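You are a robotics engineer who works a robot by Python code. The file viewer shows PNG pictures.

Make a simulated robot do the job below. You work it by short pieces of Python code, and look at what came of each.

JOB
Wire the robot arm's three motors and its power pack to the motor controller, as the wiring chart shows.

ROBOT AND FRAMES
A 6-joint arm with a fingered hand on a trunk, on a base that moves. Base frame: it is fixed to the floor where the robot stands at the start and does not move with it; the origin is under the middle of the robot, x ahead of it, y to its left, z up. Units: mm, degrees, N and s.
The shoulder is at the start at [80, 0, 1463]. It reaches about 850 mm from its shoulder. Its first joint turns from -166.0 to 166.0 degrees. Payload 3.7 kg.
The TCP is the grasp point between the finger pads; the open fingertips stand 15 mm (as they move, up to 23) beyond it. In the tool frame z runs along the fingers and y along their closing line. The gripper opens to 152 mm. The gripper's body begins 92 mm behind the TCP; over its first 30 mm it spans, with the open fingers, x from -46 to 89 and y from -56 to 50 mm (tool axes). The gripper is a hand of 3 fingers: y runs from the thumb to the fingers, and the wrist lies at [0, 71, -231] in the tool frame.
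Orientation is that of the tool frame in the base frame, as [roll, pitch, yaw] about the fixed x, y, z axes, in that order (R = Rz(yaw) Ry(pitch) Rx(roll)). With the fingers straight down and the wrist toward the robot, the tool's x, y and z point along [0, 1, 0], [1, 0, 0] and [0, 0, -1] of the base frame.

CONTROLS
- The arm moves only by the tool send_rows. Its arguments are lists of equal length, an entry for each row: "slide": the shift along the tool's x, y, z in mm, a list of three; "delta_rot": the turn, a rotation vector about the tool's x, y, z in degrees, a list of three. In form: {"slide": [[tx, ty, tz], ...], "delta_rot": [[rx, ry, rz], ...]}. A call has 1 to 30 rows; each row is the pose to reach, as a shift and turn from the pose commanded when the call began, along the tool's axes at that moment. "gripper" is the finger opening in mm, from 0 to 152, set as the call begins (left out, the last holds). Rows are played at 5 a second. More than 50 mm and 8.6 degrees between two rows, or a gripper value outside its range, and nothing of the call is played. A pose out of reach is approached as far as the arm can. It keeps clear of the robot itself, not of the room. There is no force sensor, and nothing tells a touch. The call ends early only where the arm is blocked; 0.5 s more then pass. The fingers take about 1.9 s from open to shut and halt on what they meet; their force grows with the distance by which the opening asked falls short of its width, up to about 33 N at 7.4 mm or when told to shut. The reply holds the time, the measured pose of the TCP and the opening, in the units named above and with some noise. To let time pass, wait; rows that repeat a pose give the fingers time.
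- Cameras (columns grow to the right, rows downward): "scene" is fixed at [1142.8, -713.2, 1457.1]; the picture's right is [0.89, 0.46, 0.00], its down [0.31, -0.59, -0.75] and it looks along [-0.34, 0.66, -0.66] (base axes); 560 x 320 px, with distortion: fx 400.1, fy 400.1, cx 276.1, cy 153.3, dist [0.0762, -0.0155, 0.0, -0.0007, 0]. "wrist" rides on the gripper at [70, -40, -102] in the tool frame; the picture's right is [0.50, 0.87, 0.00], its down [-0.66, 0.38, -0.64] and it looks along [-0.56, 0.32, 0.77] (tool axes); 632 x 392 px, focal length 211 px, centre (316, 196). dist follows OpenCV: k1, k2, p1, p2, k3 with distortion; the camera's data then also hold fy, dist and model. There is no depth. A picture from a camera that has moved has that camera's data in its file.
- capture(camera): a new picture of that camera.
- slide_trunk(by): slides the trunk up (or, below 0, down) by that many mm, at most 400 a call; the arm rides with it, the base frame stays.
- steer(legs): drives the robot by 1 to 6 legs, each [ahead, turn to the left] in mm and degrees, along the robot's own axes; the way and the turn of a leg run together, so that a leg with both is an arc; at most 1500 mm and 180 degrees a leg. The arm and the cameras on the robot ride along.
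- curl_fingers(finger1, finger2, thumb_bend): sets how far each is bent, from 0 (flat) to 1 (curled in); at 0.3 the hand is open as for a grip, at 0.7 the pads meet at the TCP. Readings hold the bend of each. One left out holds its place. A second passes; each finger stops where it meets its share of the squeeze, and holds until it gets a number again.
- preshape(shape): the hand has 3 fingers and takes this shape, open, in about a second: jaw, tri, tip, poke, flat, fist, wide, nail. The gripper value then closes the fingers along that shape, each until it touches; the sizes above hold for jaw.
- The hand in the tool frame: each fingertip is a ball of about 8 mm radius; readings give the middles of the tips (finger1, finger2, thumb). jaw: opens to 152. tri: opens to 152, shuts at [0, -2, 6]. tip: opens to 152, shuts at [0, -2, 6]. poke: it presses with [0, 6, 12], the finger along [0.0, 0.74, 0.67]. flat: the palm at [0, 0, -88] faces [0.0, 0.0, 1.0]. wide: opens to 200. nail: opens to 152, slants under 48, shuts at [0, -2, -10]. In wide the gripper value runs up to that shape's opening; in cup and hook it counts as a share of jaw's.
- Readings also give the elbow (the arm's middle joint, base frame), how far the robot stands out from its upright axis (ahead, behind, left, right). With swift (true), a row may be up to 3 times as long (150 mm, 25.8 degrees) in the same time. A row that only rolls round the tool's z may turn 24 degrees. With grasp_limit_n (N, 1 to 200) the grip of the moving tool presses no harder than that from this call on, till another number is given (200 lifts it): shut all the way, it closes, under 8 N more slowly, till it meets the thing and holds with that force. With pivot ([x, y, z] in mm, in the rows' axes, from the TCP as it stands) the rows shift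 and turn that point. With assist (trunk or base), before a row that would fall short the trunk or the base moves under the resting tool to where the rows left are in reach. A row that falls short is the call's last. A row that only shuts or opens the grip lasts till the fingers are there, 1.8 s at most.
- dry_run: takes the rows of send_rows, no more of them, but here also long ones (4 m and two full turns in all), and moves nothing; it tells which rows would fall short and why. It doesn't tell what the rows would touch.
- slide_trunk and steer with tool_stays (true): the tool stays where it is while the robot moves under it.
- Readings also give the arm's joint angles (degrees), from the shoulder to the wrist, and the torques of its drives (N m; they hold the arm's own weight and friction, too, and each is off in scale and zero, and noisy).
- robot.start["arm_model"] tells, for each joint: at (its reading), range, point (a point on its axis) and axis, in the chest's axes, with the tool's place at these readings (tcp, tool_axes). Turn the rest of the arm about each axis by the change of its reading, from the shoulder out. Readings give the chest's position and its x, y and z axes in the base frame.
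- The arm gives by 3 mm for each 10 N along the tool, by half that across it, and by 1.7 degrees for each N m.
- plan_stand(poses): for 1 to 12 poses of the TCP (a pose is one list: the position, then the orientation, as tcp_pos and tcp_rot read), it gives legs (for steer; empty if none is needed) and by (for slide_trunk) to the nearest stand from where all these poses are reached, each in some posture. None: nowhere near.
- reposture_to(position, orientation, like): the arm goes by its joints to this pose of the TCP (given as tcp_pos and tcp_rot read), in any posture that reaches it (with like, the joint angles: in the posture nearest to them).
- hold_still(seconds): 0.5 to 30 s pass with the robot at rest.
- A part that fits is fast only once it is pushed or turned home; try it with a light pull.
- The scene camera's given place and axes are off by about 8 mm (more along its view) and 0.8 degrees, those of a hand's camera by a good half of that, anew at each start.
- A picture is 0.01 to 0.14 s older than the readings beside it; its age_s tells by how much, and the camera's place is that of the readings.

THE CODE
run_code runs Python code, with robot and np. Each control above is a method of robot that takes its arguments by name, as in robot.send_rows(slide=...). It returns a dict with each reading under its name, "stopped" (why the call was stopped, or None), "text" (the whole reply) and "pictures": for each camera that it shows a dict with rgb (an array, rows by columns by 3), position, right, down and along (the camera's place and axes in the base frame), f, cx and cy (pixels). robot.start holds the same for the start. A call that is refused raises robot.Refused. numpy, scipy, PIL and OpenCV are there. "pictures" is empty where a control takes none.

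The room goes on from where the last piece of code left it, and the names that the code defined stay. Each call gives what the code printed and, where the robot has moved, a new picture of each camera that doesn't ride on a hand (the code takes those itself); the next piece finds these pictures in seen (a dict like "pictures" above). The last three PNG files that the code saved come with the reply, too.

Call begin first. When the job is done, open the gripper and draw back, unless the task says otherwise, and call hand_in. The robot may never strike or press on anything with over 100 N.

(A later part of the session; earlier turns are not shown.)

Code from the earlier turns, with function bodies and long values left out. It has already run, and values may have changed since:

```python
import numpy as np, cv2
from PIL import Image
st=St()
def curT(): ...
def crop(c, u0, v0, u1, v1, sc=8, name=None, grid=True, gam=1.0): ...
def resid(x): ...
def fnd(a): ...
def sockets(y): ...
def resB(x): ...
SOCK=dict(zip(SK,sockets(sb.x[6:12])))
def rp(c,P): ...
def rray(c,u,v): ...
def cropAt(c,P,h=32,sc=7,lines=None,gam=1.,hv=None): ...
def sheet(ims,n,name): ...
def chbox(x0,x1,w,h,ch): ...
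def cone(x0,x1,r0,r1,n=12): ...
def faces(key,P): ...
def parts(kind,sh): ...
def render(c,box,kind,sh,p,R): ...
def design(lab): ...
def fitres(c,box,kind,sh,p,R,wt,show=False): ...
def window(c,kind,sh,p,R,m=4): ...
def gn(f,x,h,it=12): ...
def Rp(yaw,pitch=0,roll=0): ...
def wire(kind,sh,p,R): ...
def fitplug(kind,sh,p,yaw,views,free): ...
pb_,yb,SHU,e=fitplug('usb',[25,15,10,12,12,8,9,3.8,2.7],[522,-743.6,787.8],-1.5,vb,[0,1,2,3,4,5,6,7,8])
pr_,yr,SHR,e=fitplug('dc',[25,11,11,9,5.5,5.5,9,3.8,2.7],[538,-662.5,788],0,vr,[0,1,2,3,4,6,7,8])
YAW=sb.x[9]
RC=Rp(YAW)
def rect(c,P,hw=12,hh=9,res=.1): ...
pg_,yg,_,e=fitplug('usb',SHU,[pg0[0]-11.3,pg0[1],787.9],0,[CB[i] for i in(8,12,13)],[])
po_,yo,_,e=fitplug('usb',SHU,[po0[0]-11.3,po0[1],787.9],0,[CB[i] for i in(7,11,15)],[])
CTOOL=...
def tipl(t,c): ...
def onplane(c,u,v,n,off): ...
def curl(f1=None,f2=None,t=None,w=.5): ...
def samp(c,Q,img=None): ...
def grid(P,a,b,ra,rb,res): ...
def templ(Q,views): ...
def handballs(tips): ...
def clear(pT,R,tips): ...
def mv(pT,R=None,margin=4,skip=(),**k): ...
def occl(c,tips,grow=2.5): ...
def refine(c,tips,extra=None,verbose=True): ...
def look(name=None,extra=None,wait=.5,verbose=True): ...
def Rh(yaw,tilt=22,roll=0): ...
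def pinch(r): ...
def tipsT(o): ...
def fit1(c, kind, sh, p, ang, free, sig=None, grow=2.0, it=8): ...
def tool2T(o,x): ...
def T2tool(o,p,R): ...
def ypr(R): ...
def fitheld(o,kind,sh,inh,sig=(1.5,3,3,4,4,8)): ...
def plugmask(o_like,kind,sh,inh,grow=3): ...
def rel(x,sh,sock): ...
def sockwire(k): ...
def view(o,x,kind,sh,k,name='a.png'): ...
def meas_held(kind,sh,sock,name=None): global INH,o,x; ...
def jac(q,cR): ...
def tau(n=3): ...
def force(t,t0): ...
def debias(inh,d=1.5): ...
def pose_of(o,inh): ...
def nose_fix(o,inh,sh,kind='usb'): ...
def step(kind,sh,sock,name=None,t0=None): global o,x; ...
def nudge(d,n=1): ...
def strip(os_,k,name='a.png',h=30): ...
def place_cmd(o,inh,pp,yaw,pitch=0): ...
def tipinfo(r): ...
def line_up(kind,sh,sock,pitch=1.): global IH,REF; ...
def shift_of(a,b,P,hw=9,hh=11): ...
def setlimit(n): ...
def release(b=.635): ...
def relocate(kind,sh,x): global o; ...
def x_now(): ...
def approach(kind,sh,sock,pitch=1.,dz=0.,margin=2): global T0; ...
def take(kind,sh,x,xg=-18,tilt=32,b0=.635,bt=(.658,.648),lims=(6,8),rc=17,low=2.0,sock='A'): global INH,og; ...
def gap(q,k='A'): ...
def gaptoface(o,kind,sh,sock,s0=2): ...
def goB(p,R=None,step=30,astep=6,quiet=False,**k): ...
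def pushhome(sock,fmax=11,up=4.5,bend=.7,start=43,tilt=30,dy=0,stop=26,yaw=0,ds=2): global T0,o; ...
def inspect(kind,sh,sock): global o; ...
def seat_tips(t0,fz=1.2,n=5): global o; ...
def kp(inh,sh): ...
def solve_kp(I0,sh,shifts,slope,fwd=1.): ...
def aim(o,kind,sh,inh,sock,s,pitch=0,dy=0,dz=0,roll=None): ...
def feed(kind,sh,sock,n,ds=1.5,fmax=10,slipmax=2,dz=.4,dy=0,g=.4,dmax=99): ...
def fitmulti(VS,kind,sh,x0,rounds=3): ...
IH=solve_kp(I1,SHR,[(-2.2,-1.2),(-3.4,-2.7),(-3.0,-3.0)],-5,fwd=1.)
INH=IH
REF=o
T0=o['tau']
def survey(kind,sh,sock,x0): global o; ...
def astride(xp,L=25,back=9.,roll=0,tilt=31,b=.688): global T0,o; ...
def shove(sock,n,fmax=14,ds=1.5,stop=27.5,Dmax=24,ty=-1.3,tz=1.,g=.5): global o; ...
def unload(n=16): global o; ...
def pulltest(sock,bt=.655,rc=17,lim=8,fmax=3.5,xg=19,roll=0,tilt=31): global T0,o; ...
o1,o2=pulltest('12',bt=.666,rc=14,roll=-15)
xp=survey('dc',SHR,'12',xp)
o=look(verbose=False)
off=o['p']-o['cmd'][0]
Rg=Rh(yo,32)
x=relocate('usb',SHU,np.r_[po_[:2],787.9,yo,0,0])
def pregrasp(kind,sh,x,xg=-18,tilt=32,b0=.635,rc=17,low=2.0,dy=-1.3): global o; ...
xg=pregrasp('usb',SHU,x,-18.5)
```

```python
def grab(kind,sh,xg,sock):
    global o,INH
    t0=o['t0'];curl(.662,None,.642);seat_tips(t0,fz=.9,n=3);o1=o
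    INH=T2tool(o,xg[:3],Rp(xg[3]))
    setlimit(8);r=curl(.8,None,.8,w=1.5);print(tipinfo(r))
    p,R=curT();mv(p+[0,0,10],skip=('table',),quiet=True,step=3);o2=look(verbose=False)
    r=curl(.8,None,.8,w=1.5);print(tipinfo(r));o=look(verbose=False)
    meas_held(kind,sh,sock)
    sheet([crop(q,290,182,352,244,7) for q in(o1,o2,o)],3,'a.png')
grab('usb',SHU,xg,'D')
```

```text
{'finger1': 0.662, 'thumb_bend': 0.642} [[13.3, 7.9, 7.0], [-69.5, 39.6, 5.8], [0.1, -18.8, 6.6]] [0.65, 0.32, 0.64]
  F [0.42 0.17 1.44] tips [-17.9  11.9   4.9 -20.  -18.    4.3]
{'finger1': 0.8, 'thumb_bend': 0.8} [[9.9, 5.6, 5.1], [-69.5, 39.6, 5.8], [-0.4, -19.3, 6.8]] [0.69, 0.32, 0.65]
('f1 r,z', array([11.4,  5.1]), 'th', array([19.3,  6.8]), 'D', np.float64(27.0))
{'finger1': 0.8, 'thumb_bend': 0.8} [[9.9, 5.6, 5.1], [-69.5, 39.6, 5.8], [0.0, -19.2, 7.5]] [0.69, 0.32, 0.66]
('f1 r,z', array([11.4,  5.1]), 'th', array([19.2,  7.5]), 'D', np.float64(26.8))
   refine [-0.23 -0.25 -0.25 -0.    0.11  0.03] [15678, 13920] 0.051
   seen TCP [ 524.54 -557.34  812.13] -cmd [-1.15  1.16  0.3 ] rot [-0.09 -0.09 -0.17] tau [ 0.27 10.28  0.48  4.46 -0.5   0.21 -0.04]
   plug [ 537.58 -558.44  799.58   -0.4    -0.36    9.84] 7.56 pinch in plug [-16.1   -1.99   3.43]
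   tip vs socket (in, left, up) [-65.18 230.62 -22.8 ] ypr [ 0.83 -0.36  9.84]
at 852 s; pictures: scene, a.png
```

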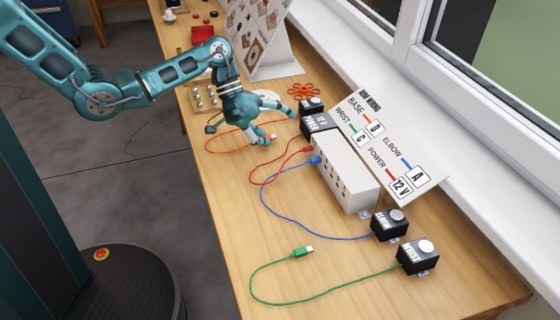

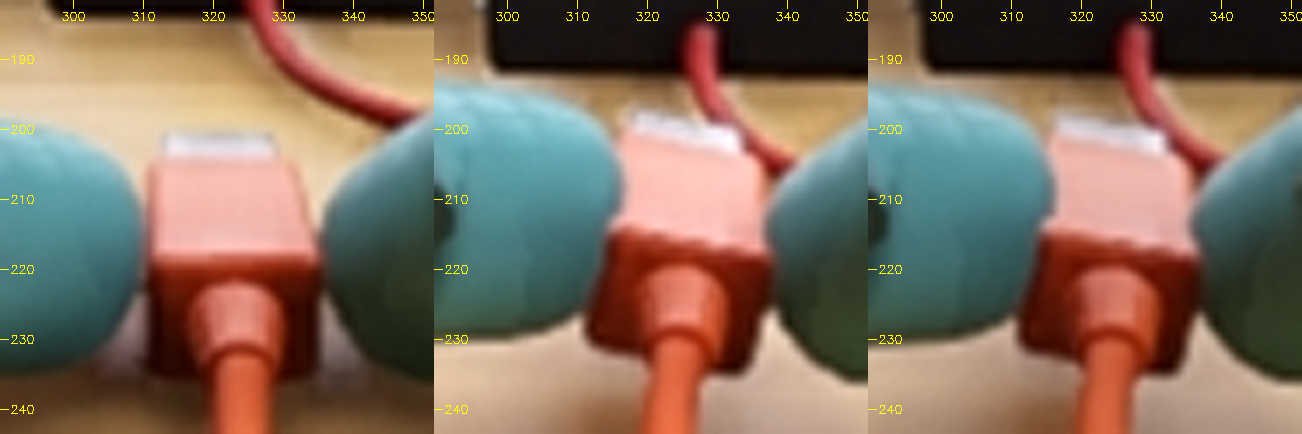

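```python
setlimit(9);r=curl(None,None,.8,w=1.5);print(tipinfo(r));meas_held('usb',SHU,'D');o1=o
p,R=curT();mv(p+[-10,0,30],quiet=True,step=8);mv([500,-600,885],quiet=True,step=10);mv([505,-690,885],quiet=True,step=10)
o=look(verbose=False);print(tipinfo(st.last),st.last['joint torques'])
sheet([crop(q,290,182,352,244,7) for q in(o1,o)],2,'a.png')
```

```text
{'thumb_bend': 0.8} [[11.0, 6.8, 4.8], [-69.5, 39.6, 5.8], [-0.4, -17.4, 6.8]] [0.68, 0.32, 0.66]
('f1 r,z', array([12.9,  4.8]), 'th', array([17.4,  6.8]), 'D', np.float64(26.8))
   refine [-0.23 -0.27 -0.27 -0.01  0.11  0.03] [15943, 14010] 0.053
   seen TCP [ 524.51 -557.34  812.12] -cmd [-1.18  1.16  0.29] rot [-0.09 -0.09 -0.17] tau [ 0.29 10.27  0.22  4.58 -0.46  0.24 -0.02]
   plug [ 536.94 -557.9   800.24   -0.33    0.19    5.04] 8.32 pinch in plug [-15.4   -1.3    3.29]
   tip vs socket (in, left, up) [-65.83 231.16 -22.03] ypr [0.9  0.19 5.04]
('f1 r,z', array([12.9,  4.8]), 'th', array([17.4,  6.8]), 'D', np.float64(26.8)) [0.1, 9.72, 0.32, 4.4, -0.39, 0.42, 0.01]
at 861 s; pictures: scene, a.png
```

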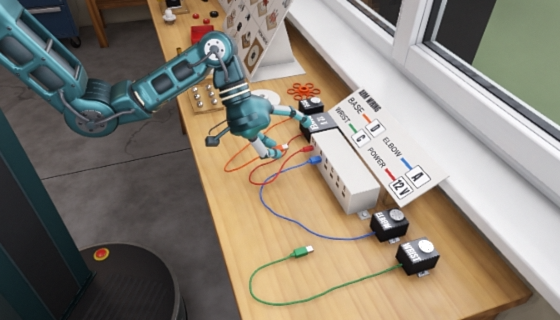

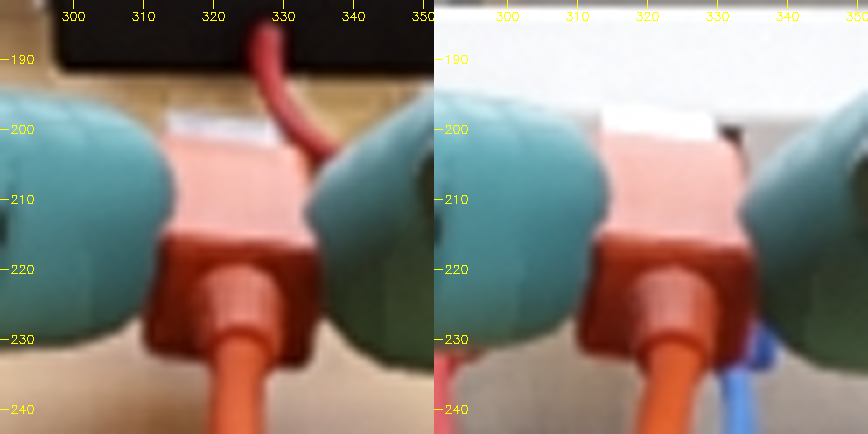

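```python
mv([515,-760,880],quiet=True,step=10);mv([525,-790,860],quiet=True,step=10);o=look(verbose=False);print(tipinfo(st.last))
line_up('usb',SHU,'D',pitch=.5)
s=robot.capture(camera='scene')['pictures']['scene']['rgb']
Image.fromarray(s[80:260,190:400]).resize((840,720),Image.BICUBIC).save('s.png')
```

```text
('f1 r,z', array([12.9,  4.8]), 'th', array([17.4,  6.8]), 'D', np.float64(26.8))
   refine [-0.03 -0.39  0.58  0.03 -0.05  0.02] [13241, 16554] 0.061
   seen TCP [ 526.92 -787.07  836.14] -cmd [-0.32  0.74  0.02] rot [ 0.01 -0.1   0.02] tau [ 0.41 11.33  0.28  4.7  -0.45  0.47 -0.01]
   plug [ 539.19 -788.75  825.59   -1.29    3.4     0.23] 7.25 pinch in plug [-15.07  -1.42   2.9 ]
   tip vs socket (in, left, up) [-58.65   0.22   3.94] ypr [-0.06  3.4   0.23]
   refine [-0.02 -0.37  0.51  0.03 -0.06  0.01] [13006, 16546] 0.059
   seen TCP [ 526.93 -787.13  836.18] -cmd [-0.31  0.67  0.06] rot [ 0.01 -0.1   0.02] tau [ 0.38 11.23  0.58  4.65 -0.43  0.43 -0.01]
   plug [ 539.11 -788.77  825.63   -1.14    3.26    0.39] 6.92 pinch in plug [-14.98  -1.42   2.86]
   tip vs socket (in, left, up) [-58.73   0.23   3.95] ypr [0.09 3.26 0.39]
   nose edges L,R,T [[0.59, 8.11], [0.58, 8.09], [0.16, 6.99]]
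at 867 s; pictures: scene, b.png, s.png
```

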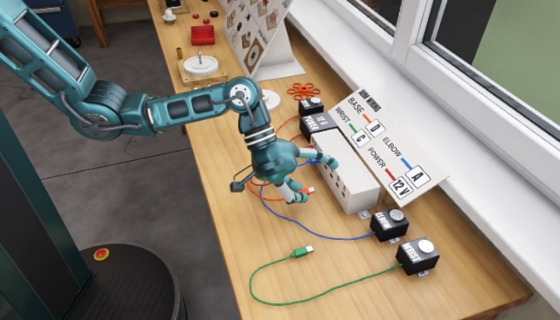

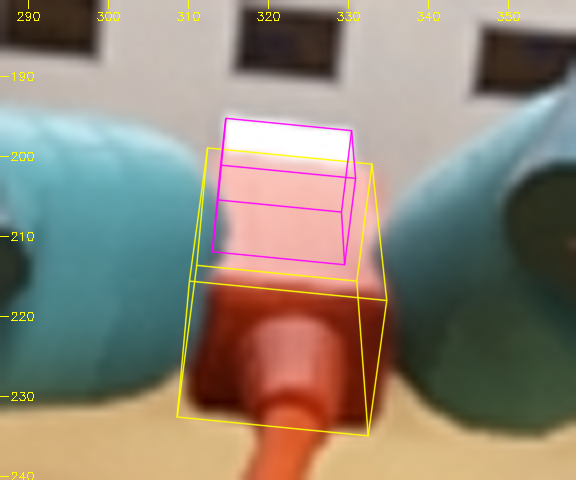

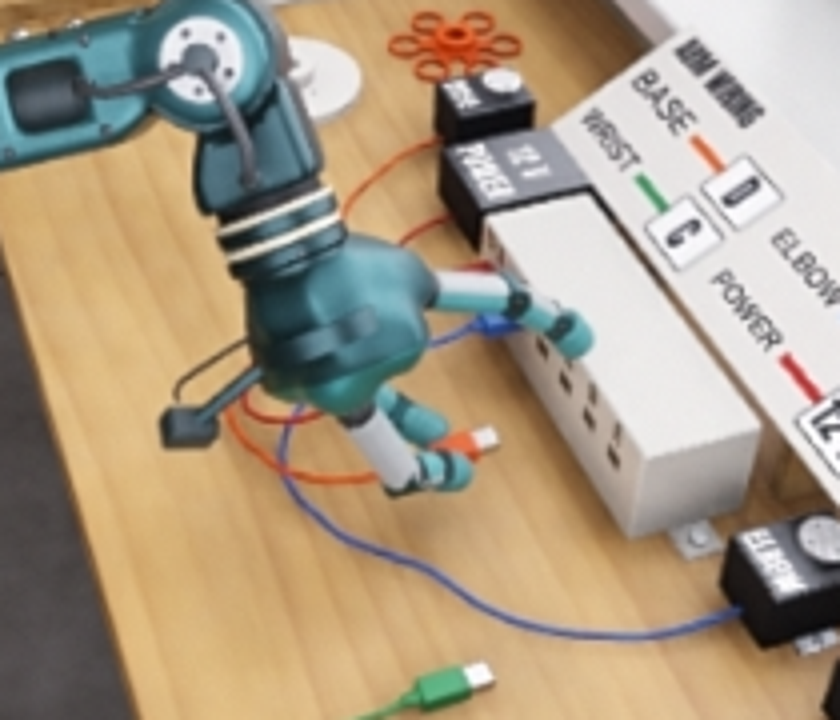

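```python
IH=(IH[0],IH[1]@Rp(1.,0,0));IH=(IH[0]+IH[1]@[0,-.2,0],IH[1])
d=approach('usb',SHU,'D',pitch=1.,dz=.4);print(shift_of(REF,o,IH[0]+IH[1]@[-25,0,1.5]),gap(o,'D'));L=[o]
L+=feed('usb',SHU,'D',4,dz=.4,slipmax=1.5,dmax=6);strip(L,'D',h=22)
```

```text
{'ctl': np.float64(9.3)}
tip(in,left,up) [-14.14   0.12  -0.12] ypr [0.01 1.04 0.02] seen-cmd [-0.45  0.78 -0.48] F None tips [ 11.    6.8   4.8  -0.4 -17.4   6.8]
tip(in,left,up) [-6.55 -0.12  0.86] ypr [-0.02  1.01 -0.01] seen-cmd [-0.    0.67 -0.01] F None tips [ 11.    6.8   4.8  -0.4 -17.4   6.8]
tip(in,left,up) [-4.45 -0.63  0.59] ypr [-0.    1.03 -0.  ] seen-cmd [-0.47  0.04  0.18] F [ 0.06 -0.11 -0.5 ] tips [ 11.    6.8   4.8  -0.4 -17.4   6.8]
[-0.2  0.2] (np.float64(1.0921849488871773), np.float64(3.9499999999999282))
  d [-3.1  0.   1.5] F [ 0.1 -0.1 -0.1] shift [-0.2  0.2]
  d [-1.2 -0.5  0.4] F [ 0.   0.2 -0. ] shift [0.  0.2]
  d [-0.5 -0.7  0.4] F [-0.9  0.5  0.1] shift [0.  0.2]
  d [ 1.1 -0.2  0.6] F [-2.3  0.3 -0.1] shift [0.  0.2]
at 882 s; pictures: scene, a.png
```

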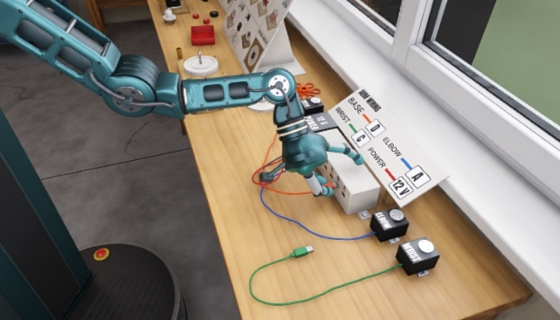

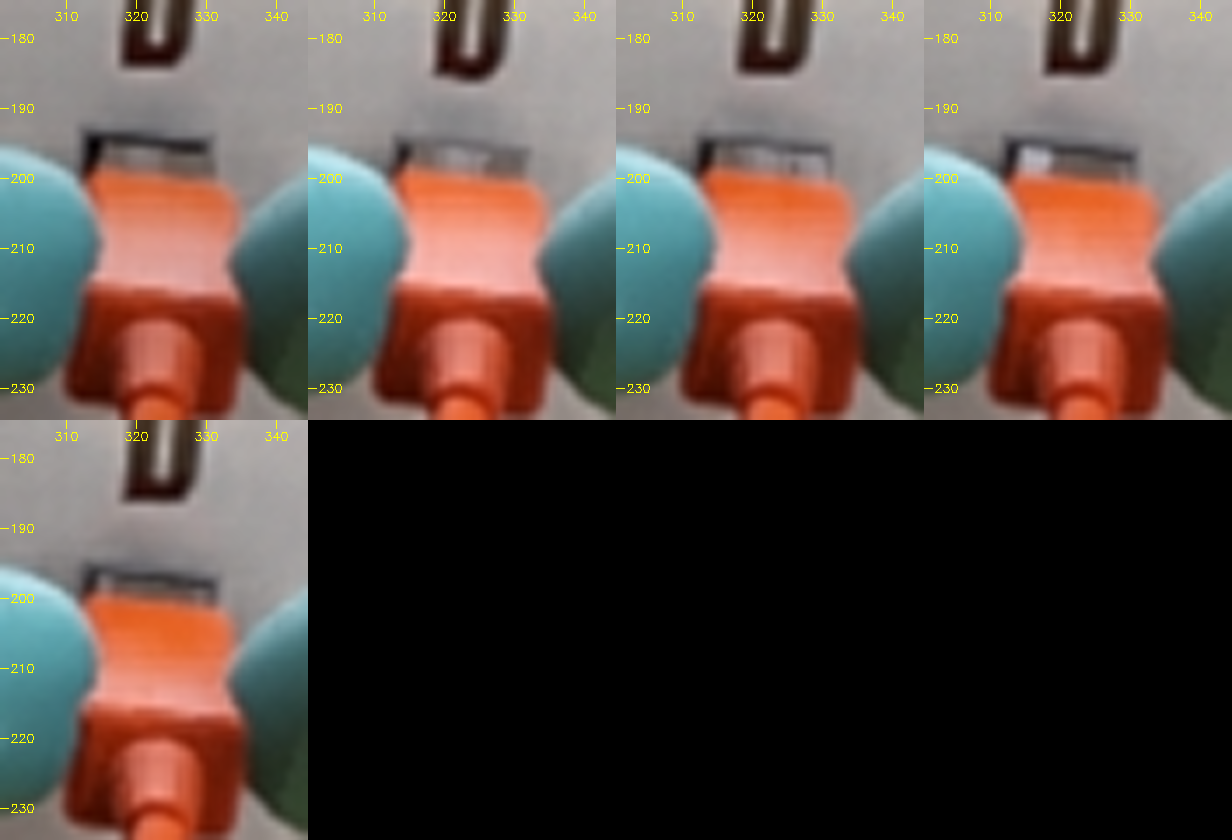

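```python
L=feed('usb',SHU,'D',7,dz=.4,dy=.1,slipmax=1.0,dmax=7,fmax=7,g=.3);strip(L[-4:],'D',h=22);print(tipinfo(st.last))
```

```text
d [2.1 0.1 0.7] F [-3.   0.1  0.2] shift [-0.2  0.2]
  d [ 4.   0.1 -0.1] F [-2.5 -0.2 -0.2] shift [-0.2  0.4]
  d [4.8 0.1 0.1] F [-3.8 -0.   0.1] shift [-0.2  0.4]
  d [ 5.9 -0.3  0.5] F [-5.2 -0.1 -0.2] shift [-0.2  0.4]
  d [ 6.3 -0.3  0.1] F [-6.2  0.1  0.4] shift [-0.2  0.6]
  d [9.1 0.4 0.6] F [-4.  -0.2 -0.1] shift [-0.6  1.2]
('f1 r,z', array([13.1,  4.2]), 'th', array([16.6,  5.4]), 'D', np.float64(25.6))
at 891 s; pictures: scene, a.png
```

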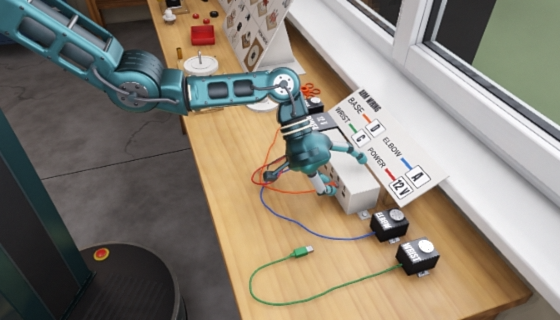

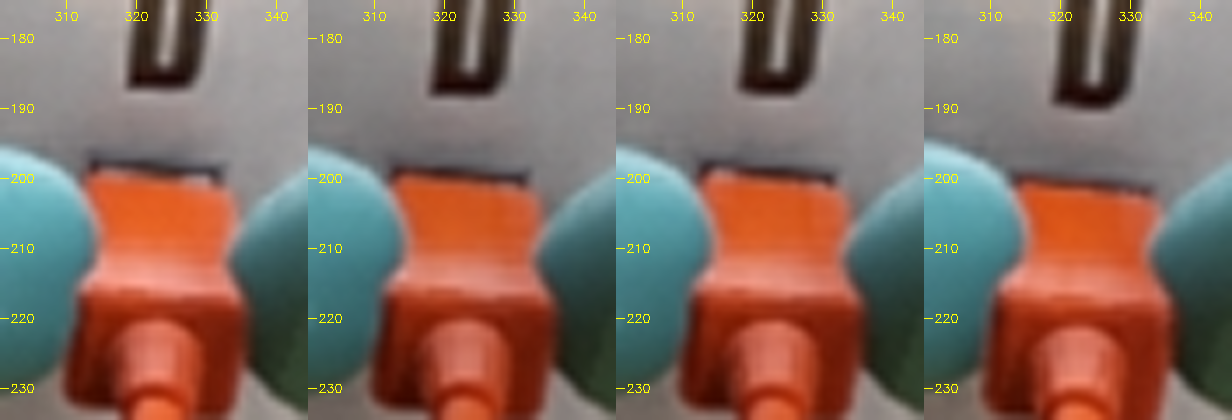

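```python
unload();release(.635);setlimit(200);nudge([-22,0,16],5);curl(None,.28);o=look(verbose=False)
xp=survey('usb',SHU,'D',np.r_[SOCK['D']+[-4,0,0],YAW,1,0])
o1,o2=astride(xp,L=25.2,back=9.5,b=.68)
sheet([crop(q,290,175,350,240,7) for q in(o1,o2)],2,'b.png')
```

```text
unloaded [-0.6 -0.4  0. ]
{'thumb_bend': 0.635} [[12.5, 7.4, 5.0], [-69.5, 39.6, 5.8], [0.5, -22.4, 6.2]] [0.68, 0.32, 0.62]
{'finger1': 0.635} [[18.4, 11.5, 5.8], [-69.5, 39.6, 5.8], [0.0, -21.8, 6.5]] [0.63, 0.32, 0.63]
{'finger2': 0.28} [[18.4, 11.5, 5.8], [-74.8, 43.4, 5.0], [0.0, -21.8, 6.5]] [0.63, 0.28, 0.63]
front [-6.13  0.09 -1.18] rear [-31.13  -0.01  -0.59] [-1.01 -1.34 -0.21] 8.0
{'finger1': 0.655, 'thumb_bend': 0.66} [[16.0, 8.2, 6.1], [-74.8, 43.4, 5.0], [-0.5, -15.6, 5.6]] [0.65, 0.28, 0.66]
{'finger1': 0.68, 'thumb_bend': 0.68} [[11.3, 5.6, 6.1], [-74.8, 43.4, 5.0], [1.2, -11.9, 5.8]] [0.67, 0.28, 0.68]
[[-10.86   8.76  -0.68]
 [-11.07 -11.44  -0.45]] [-0.41  0.36  0.45]
at 918 s; pictures: scene, a.png, b.png
```

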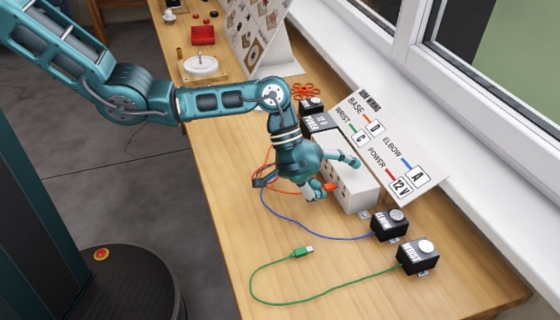

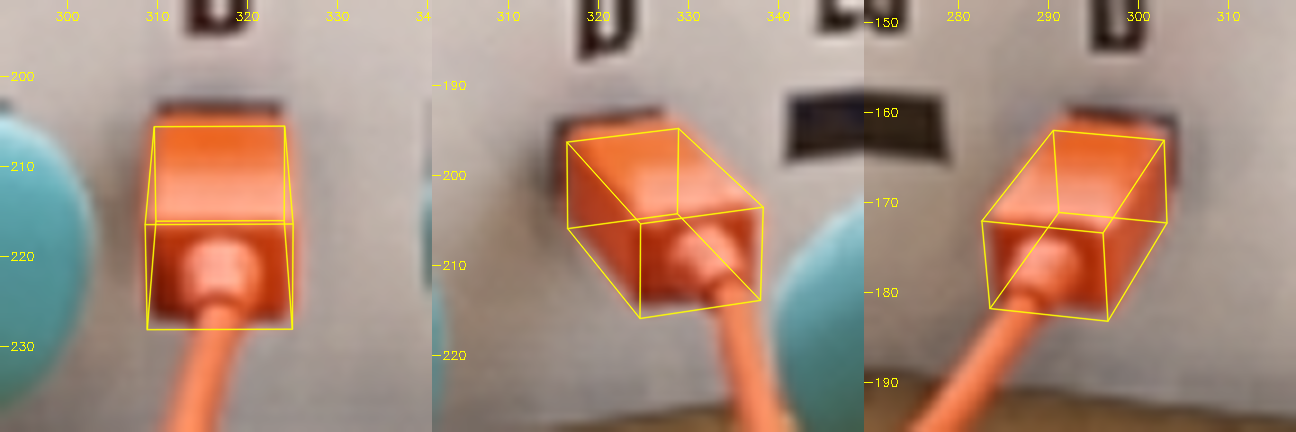

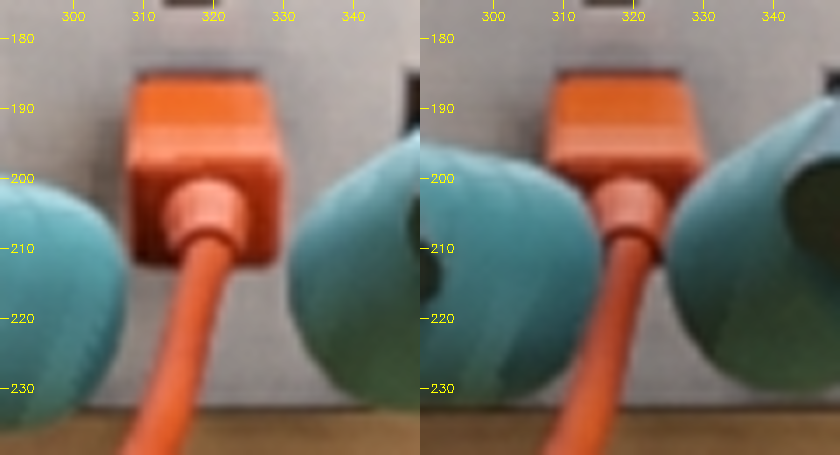

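```python
setlimit(6);r=curl(.69,None,.69,w=1);o=look(verbose=False)
L=shove('D',16,fmax=14,ds=1.7,stop=28,Dmax=24.5,tz=.8,ty=-1.3);sheet([crop(q,295,178,345,233,6) for q in L[-4:]],4,'a.png')
```

```text
{'finger1': 0.69, 'thumb_bend': 0.69} [[9.9, 6.9, 6.8], [-74.8, 43.4, 5.0], [-0.1, -11.5, 5.8]] [0.68, 0.28, 0.69]
  mid [-39.5  -2.4   1. ] D 19.3 tcp -37.7 F [-0.9  0.9  0.4]
  mid [-38.6  -1.6   1.2] D 19.3 tcp -36.8 F [-2.4  0.1  0.7]
  mid [-37.1  -1.5   0.3] D 19.3 tcp -35.3 F [-3.5  0.2  0.6]
  mid [-36.2  -2.1  -0.4] D 18.4 tcp -34.6 F [-5.4  0.2  1.3]
  mid [-35.8  -1.8  -0.5] D 18.4 tcp -34.2 F [-7.2 -0.   1. ]
  mid [-35.3  -1.4   0. ] D 18.5 tcp -33.5 F [-7.9  0.1  0.6]
  mid [-35.1  -1.1   0.2] D 18.5 tcp -33.2 F [-8.9  0.3  0.6]
  mid [-31.7  -0.6   0.5] D 19.7 tcp -29.7 F [-7.4 -0.5  0. ]
  mid [-30.9  -0.9   0.9] D 19.7 tcp -28.9 F [-8.6 -0.2  0.5]
  mid [-30.5  -1.    0.8] D 19.7 tcp -28.5 F [-10.9  -0.3   0.8]
  mid [-29.7  -0.9   1.5] D 19.8 tcp -27.9 F [-11.8   0.2   0.7]
  mid [-29.4  -1.1   1.2] D 19.7 tcp -27.6 F [-14.9   0.8   2.2]
at 939 s; pictures: scene, a.png
```

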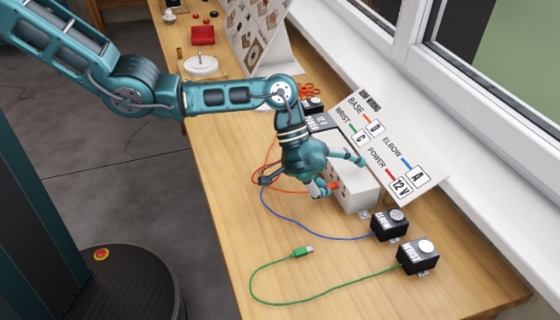

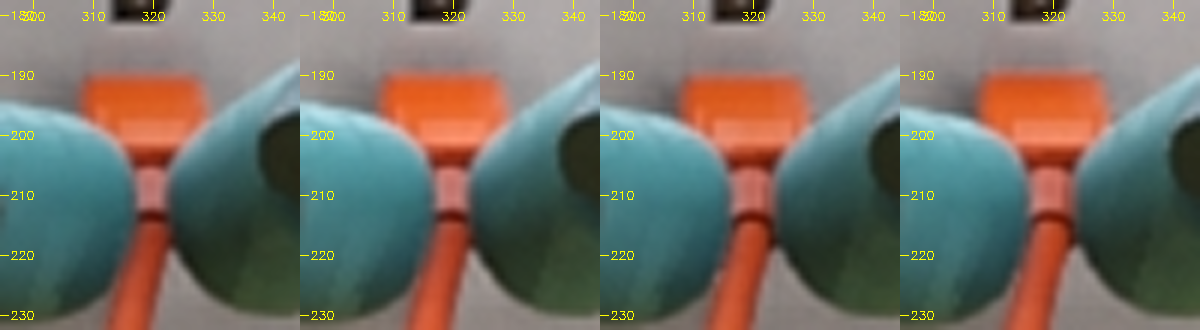

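```python
unload();setlimit(200);release(.645);nudge([-8,0,18],5);o=look(verbose=False)
o1,o2=pulltest('D')
xp=survey('usb',SHU,'D',np.r_[SOCK['D']+[-1,0,0],YAW,0,0])
```

```text
unloaded [-0.1  0.3  0.5]
{'thumb_bend': 0.645} [[10.1, 6.6, 7.1], [-74.8, 43.4, 5.0], [0.5, -18.6, 5.5]] [0.68, 0.28, 0.64]
{'finger1': 0.645} [[16.2, 10.4, 5.7], [-74.8, 43.4, 5.0], [0.5, -18.6, 5.5]] [0.64, 0.28, 0.64]
{'finger1': 0.635, 'thumb_bend': 0.64} [[17.8, 10.5, 6.2], [-74.8, 43.4, 5.0], [0.5, -18.6, 5.5]] [0.63, 0.28, 0.64]
{'finger1': 0.655, 'thumb_bend': 0.652} [[16.1, 8.7, 6.0], [-74.8, 43.4, 5.0], [-1.0, -17.3, 6.2]] [0.65, 0.28, 0.64]
{'finger1': 0.8, 'thumb_bend': 0.8} [[14.8, 8.7, 6.0], [-74.8, 43.4, 5.0], [0.5, -14.2, 6.4]] [0.65, 0.28, 0.66]
('f1 r,z', array([17.2,  6. ]), 'th', array([14.2,  6.4]), 'D', np.float64(27.0)) [-1.49 -1.37 -0.64]
  pull [-20.3  -2.2   0.3] [ 1.  -1.4  0. ]
  pull [-20.5  -2.3   0.1] [ 2.2 -1.2  0.6]
  pull [-20.9  -2.    0.2] [ 3.1 -1.4  0.6]
  pull [-21.5  -1.7   0.3] [ 4.3 -1.2 -0. ]
{'thumb_bend': 0.635} [[14.8, 8.7, 6.0], [-74.8, 43.4, 5.0], [-1.1, -18.9, 6.6]] [0.65, 0.28, 0.64]
{'finger1': 0.635} [[19.1, 11.0, 5.3], [-74.8, 43.4, 5.0], [0.2, -20.9, 6.2]] [0.63, 0.28, 0.63]
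front [-0.63 -0.04 -0.43] rear [-25.63   0.09  -0.41] [-1.52 -0.03 -1.61] 7.5
at 979 s; pictures: scene, a.png
```

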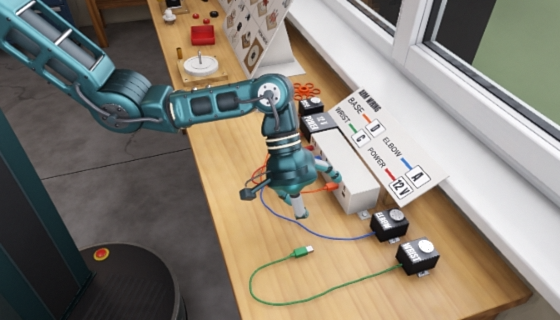

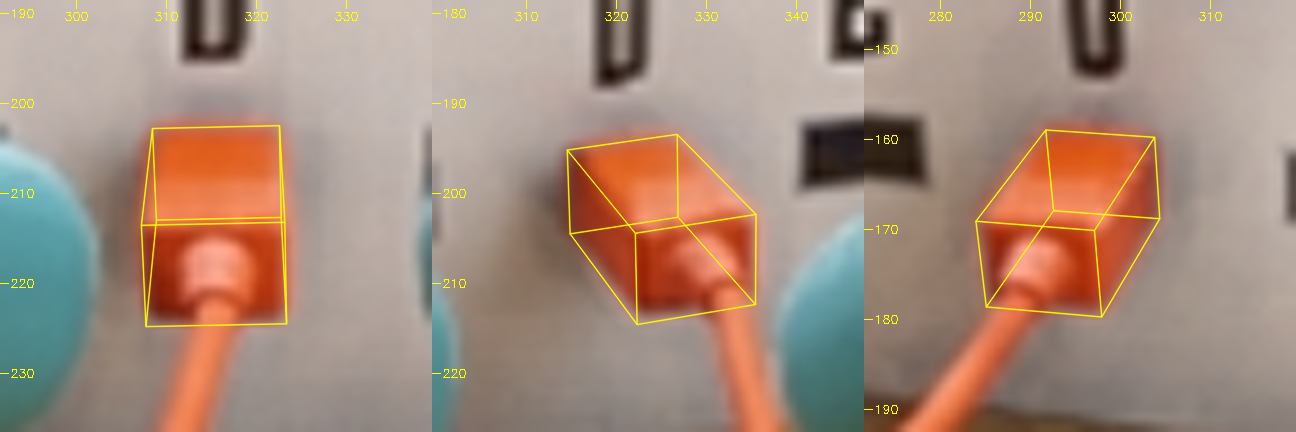

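```python
mv([485,-860,865],Rh(0,32),quiet=True,step=15);curl(.635,None,.64)
mv([470,-900,850],Rh(yg,32),quiet=True,step=20);o=look(verbose=False);off=o['p']-o['cmd'][0];Rg=Rh(yg,32)
mv(pg_+[-22,0,30]-Rg@pinch(17)-off,Rg,quiet=True,step=12)
x=relocate('usb',SHU,np.r_[pg_[:2],787.9,yg,0,0])
Image.fromarray(o['rgb'][::-1,::-1]).save('w.png')
xg=pregrasp('usb',SHU,x,-20.5);og=o
sheet([cropAt(o,xg[:3]+[-10,0,0],50,6,wire('usb',SHU,xg[:3],Rp(*xg[3:])),hv=32)],1,'a.png')
```

```text
{'finger1': 0.635, 'thumb_bend': 0.64} [[19.1, 11.0, 5.3], [-74.8, 43.4, 5.0], [-0.1, -20.3, 6.2]] [0.63, 0.28, 0.64]
  plug [ 488.58 -902.15  787.9    -0.83    0.      0.  ] 7.6
{'finger1': 0.635, 'thumb_bend': 0.64} [[19.1, 11.0, 5.3], [-74.8, 43.4, 5.0], [-0.1, -20.3, 6.2]] [0.63, 0.28, 0.64]
  plug [ 488.27 -901.95  787.9    -0.83    0.      0.  ] 8.4
  plug [ 489.12 -902.33  787.9    -0.66    0.      0.  ] 8.7
  F [-0.06  0.07  0.08] tips [-23.4  18.7   4.1 -22.3 -18.    3.8]
at 992 s; pictures: scene, w.png, a.png
```

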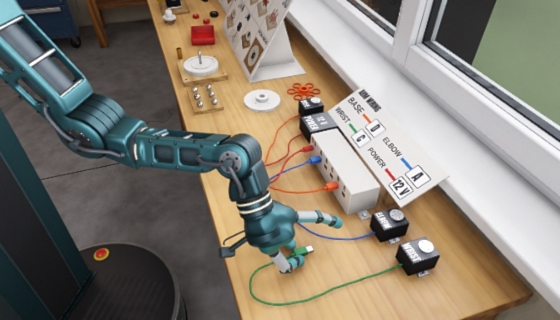

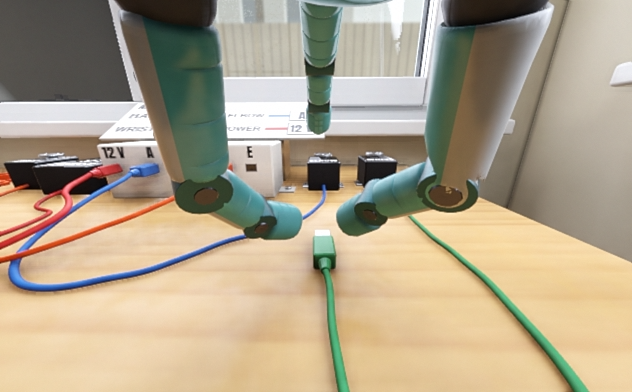

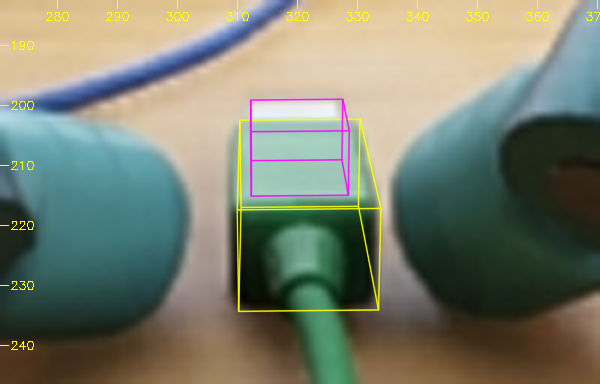

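```python
t0=o['t0'];p,R=curT();mv(p+[1,.5,0],skip=('table',),quiet=True);o=look(verbose=False);o['t0']=t0
grab('usb',SHU,xg,'C')
```

```text
{'finger1': 0.662, 'thumb_bend': 0.642} [[13.5, 8.4, 5.4], [-74.8, 43.4, 5.0], [-0.1, -20.3, 6.2]] [0.66, 0.28, 0.64]
  F [-0.15  0.2   2.02] tips [-18.8  13.4   5.6 -20.5 -18.2   3.7]
{'finger1': 0.8, 'thumb_bend': 0.8} [[9.9, 6.0, 4.3], [-74.8, 43.4, 5.0], [0.0, -20.4, 7.0]] [0.69, 0.28, 0.64]
('f1 r,z', array([11.6,  4.3]), 'th', array([20.4,  7. ]), 'D', np.float64(28.3))
{'finger1': 0.8, 'thumb_bend': 0.8} [[9.9, 6.0, 4.3], [-74.8, 43.4, 5.0], [-0.3, -20.2, 6.9]] [0.69, 0.28, 0.65]
('f1 r,z', array([11.6,  4.3]), 'th', array([20.2,  6.9]), 'D', np.float64(28.2))
   refine [ 0.43 -0.29  0.42  0.11  0.09  0.01] [8682, 12400] 0.058
   seen TCP [ 473.23 -902.95  810.13] -cmd [-0.67  0.25 -0.79] rot [ 0.03  0.13 -0.32] tau [ 0.01 11.83  0.27  4.85 -0.21  0.5  -0.04]
   plug [ 484.03 -904.05  798.99   -1.74   -1.77   13.56] 7.94 pinch in plug [-14.43  -2.5    2.53]
   tip vs socket (in, left, up) [-111.3  -146.35  -23.67] ypr [-0.51 -1.77 13.56]
at 1007 s; pictures: scene, a.png
```

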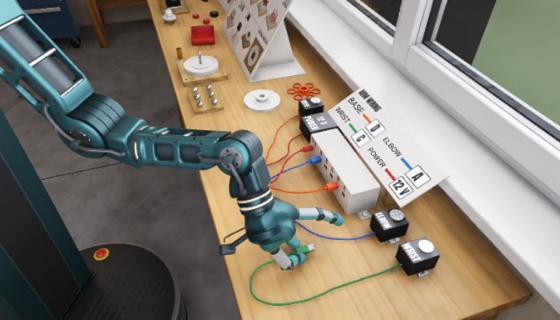

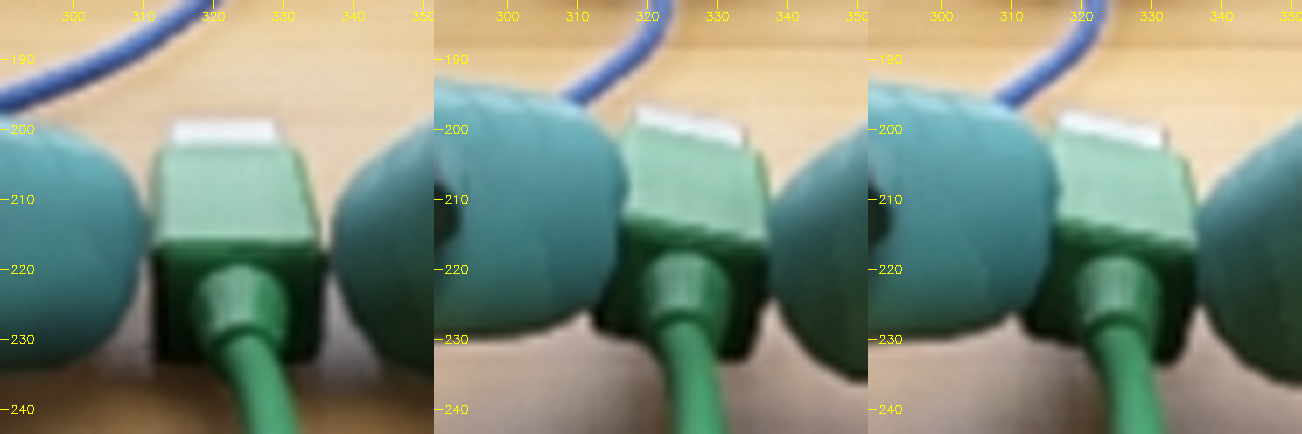

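```python
import inspect as _insp
print(curT())
```

```text
(array([ 473.9 , -903.2 ,  810.93]), array([[-0.73,  0.43,  0.53],
       [ 0.51,  0.86, -0.01],
       [-0.46,  0.26, -0.85]]))
at 1007 s; pictures: none, as the robot has not moved
```

```python
setlimit(9); r=curl(None,None,.8,w=1.5); print(tipinfo(r))
meas_held('usb',SHU,'C','a.png')
sheet([cropAt(o,x[:3]+[-6,0,0],36,8,wire('usb',SHU,*tool2T(o,INH)),hv=30),cropAt(o,x[:3]+[-6,0,0],36,8,[],hv=30)],2,'b.png')
```

```text
{'thumb_bend': 0.8} [[11.3, 7.2, 4.7], [-74.8, 43.4, 5.0], [-0.2, -18.1, 6.6]] [0.68, 0.28, 0.66]
('f1 r,z', array([13.4,  4.7]), 'th', array([18.1,  6.6]), 'D', np.float64(27.9))
   refine [ 0.38 -0.26  0.37  0.11  0.09  0.  ] [8446, 12254] 0.057
   seen TCP [ 473.19 -903.    810.17] -cmd [-0.71  0.2  -0.76] rot [ 0.02  0.14 -0.31] tau [ 0.14 11.75  0.31  4.54 -0.23  0.52  0.01]
   plug [ 483.55 -903.47  799.09   -0.93   -1.76    7.36] 8.42 pinch in plug [-13.85  -1.38   2.08]
   tip vs socket (in, left, up) [-111.8  -145.62  -23.57] ypr [ 0.3  -1.76  7.36]
at 1010 s; pictures: scene, a.png, b.png
```

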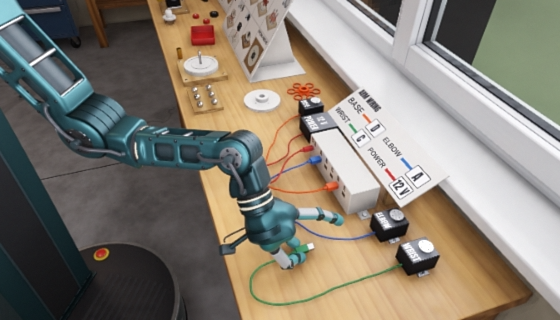

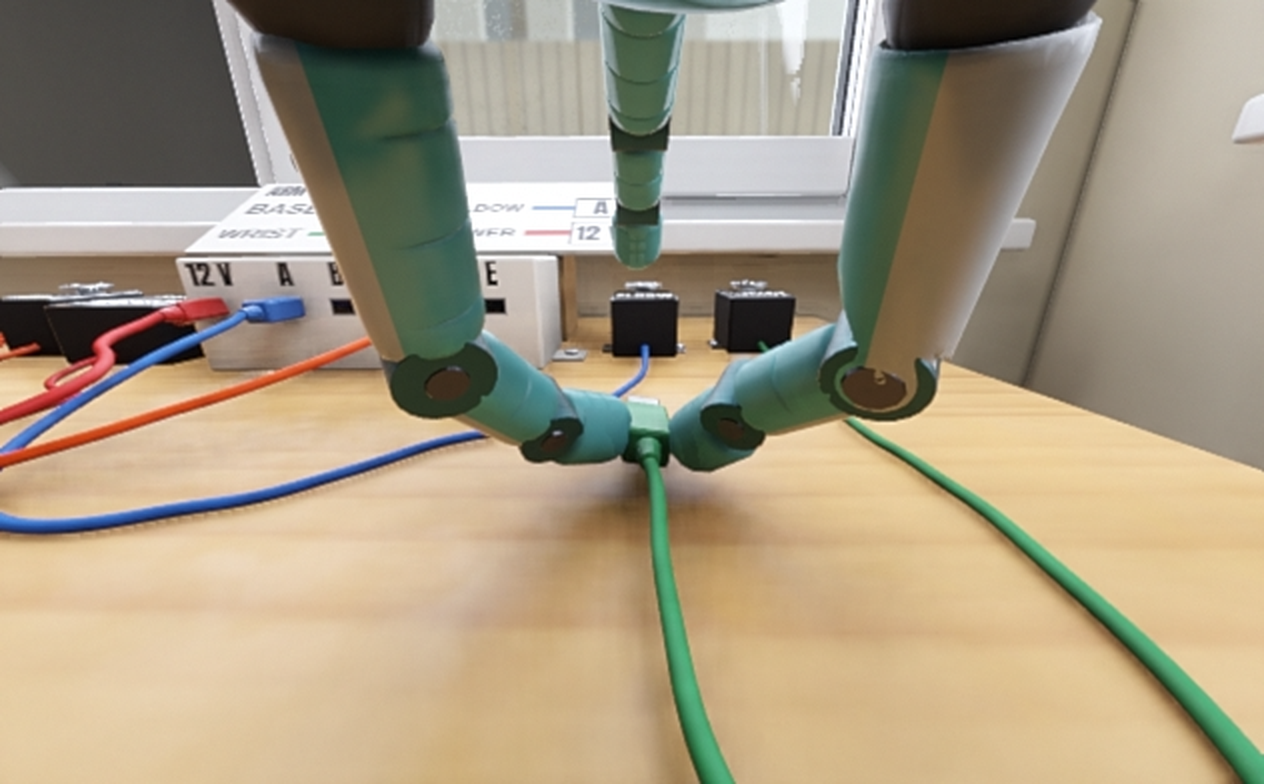

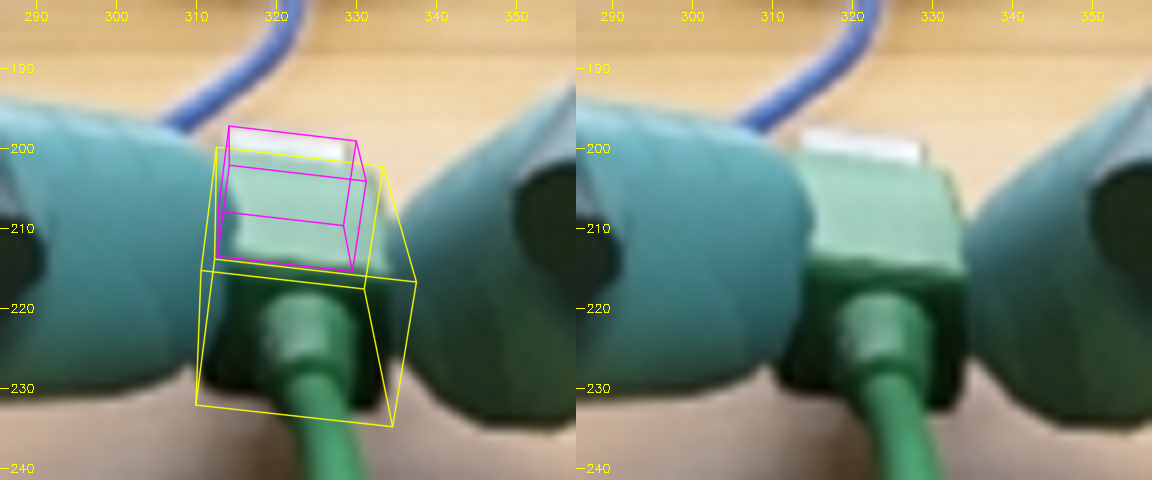

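```python
print(SHU)
print(CTOOL.keys(),CTOOL['position'])
sheet([crop(o,300,190,345,245,18,gam=.7)],1,'b.png')
```

```text
[25.36 13.91 10.99 11.24 11.46  8.11  8.29  4.17  2.76]
dict_keys(['position', 'right', 'down', 'along', 'f', 'cx', 'cy']) [ 72.6  -36.44 -98.97]
at 1010 s; pictures: b.png
```

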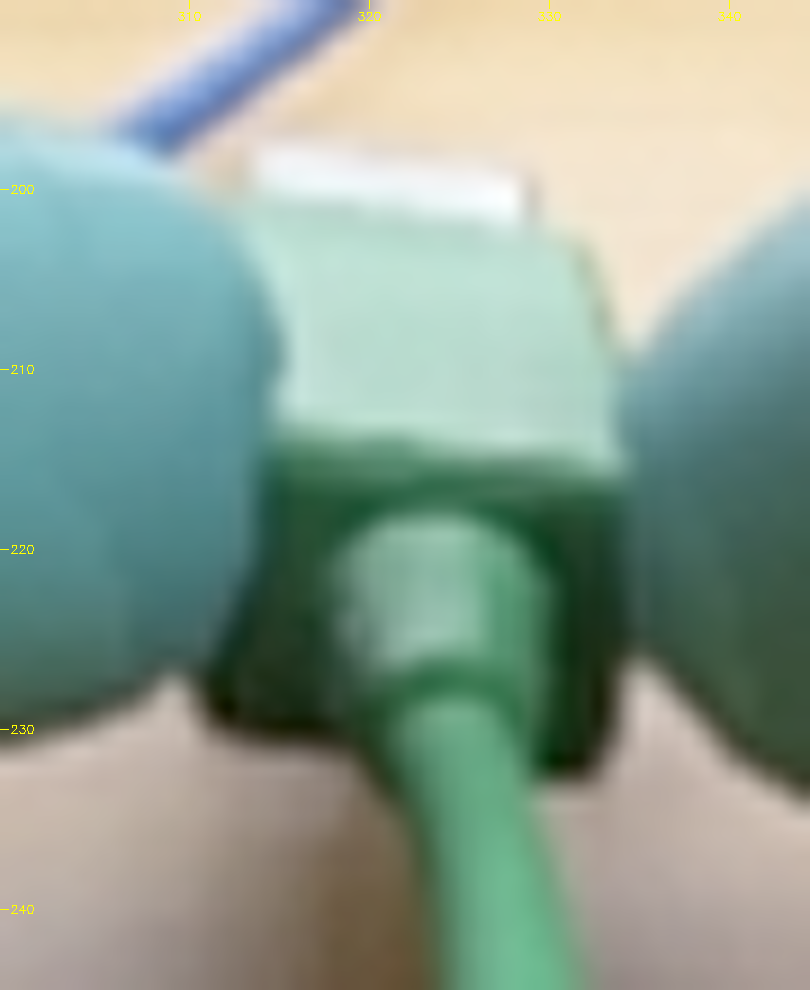

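```python
from scipy.optimize import least_squares
L_,W_,H_,l_,w_,h_=SHU[:6]
def pnp(o,pts,x0):
    def f(y):
        R=Rp(*y[3:]);return np.concatenate([rp(o,y[:3]+R@np.array(P))-np.array(uv) for P,uv in pts])
    s=least_squares(f,x0);return s.x,s.fun
pts=[([l_,w_/2,h_/2],(313.4,197.2)),([l_,-w_/2,h_/2],(328.7,199.2)),([0,-W_/2,H_/2],(332.3,202.8)),([-L_,-W_/2,H_/2],(335,216.4)),([-L_,-W_/2,-H_/2],(333.5,233.4)),([-L_,W_/2,-H_/2],(310.2,230.7)),([-L_,0,H_/2],(323.2,215.1))]
xm,e=pnp(o,pts,x);print(xm,np.round(e,2))
Rm=Rp(*xm[3:]);print('tips in plug',(tipsT(o)[[0,2]]-xm[:3])@Rm)
INM=T2tool(o,xm[:3],Rm)
x2,e=fit1(o,'usb',SHU,xm[:3],xm[3:],[0,1,2,3,4,5],sig=(1.5,3,3,4,4,8),grow=1.,it=10);print(x2,e,(tipsT(o)[[0,2]]-x2[:3])@Rp(*x2[3:]))
sheet([cropAt(o,xm[:3]+[-8,0,0],24,12,wire('usb',SHU,xm[:3],Rm),hv=26),cropAt(o,xm[:3]+[-8,0,0],24,12,wire('usb',SHU,x2[:3],Rp(*x2[3:])),hv=26)],2,'b.png')
```

```text
[ 491.23 -903.34  796.19   -1.     -1.04    6.35] [ 0.3   0.42  0.13 -0.07 -0.41 -0.48  0.39 -0.07 -0.55 -0.21 -0.27  0.32  0.41  0.09]
tips in plug [[-20.95  12.54   4.99]
 [-22.16 -15.28   5.  ]]
[ 492.04 -903.37  796.27    1.09    0.      9.91] 7.125915427166871 [[-21.19  13.66   4.36]
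 [-23.46 -14.04   6.11]]
at 1010 s; pictures: b.png
```

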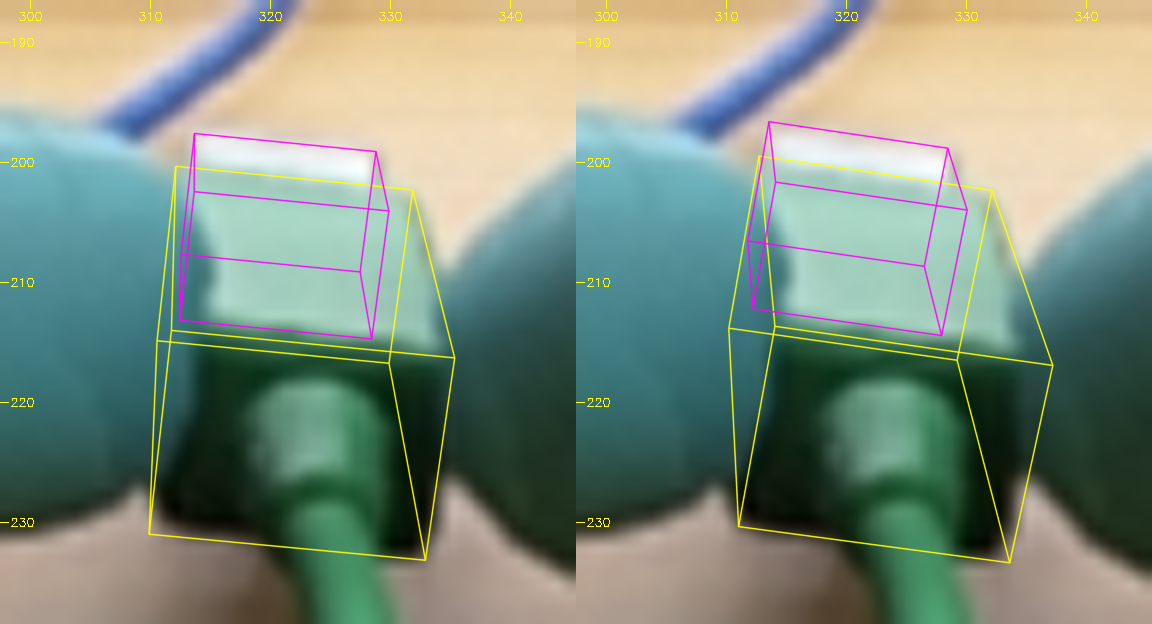

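```python
INH=INM; o_low=o
nudge([0,0,28],6)
o=look(None,plugmask(o,'usb',SHU,INH))
print(tipinfo(st.last),'shift',shift_of(o_low,o,INH[0]+INH[1]@[-SHU[0],0,1.5]))
sheet([cropAt(q,q['p']+q['R']@INH[0]+[-8,0,0],26,11,[],hv=26) for q in (o_low,o)],2,'b.png')
```

```text
refine [ 0.57  0.62  0.71  0.05 -0.03  0.06] [8468, 13058] 0.058
   seen TCP [ 473.29 -903.13  838.48] -cmd [-0.61  0.07 -0.44] rot [ 0.1   0.1  -0.26] tau [-0.07 12.24  0.18  4.67 -0.24  0.54 -0.01]
('f1 r,z', array([13.4,  4.7]), 'th', array([18.1,  6.6]), 'D', np.float64(27.9)) shift [ 0.  -0.2]
at 1012 s; pictures: scene, b.png
```

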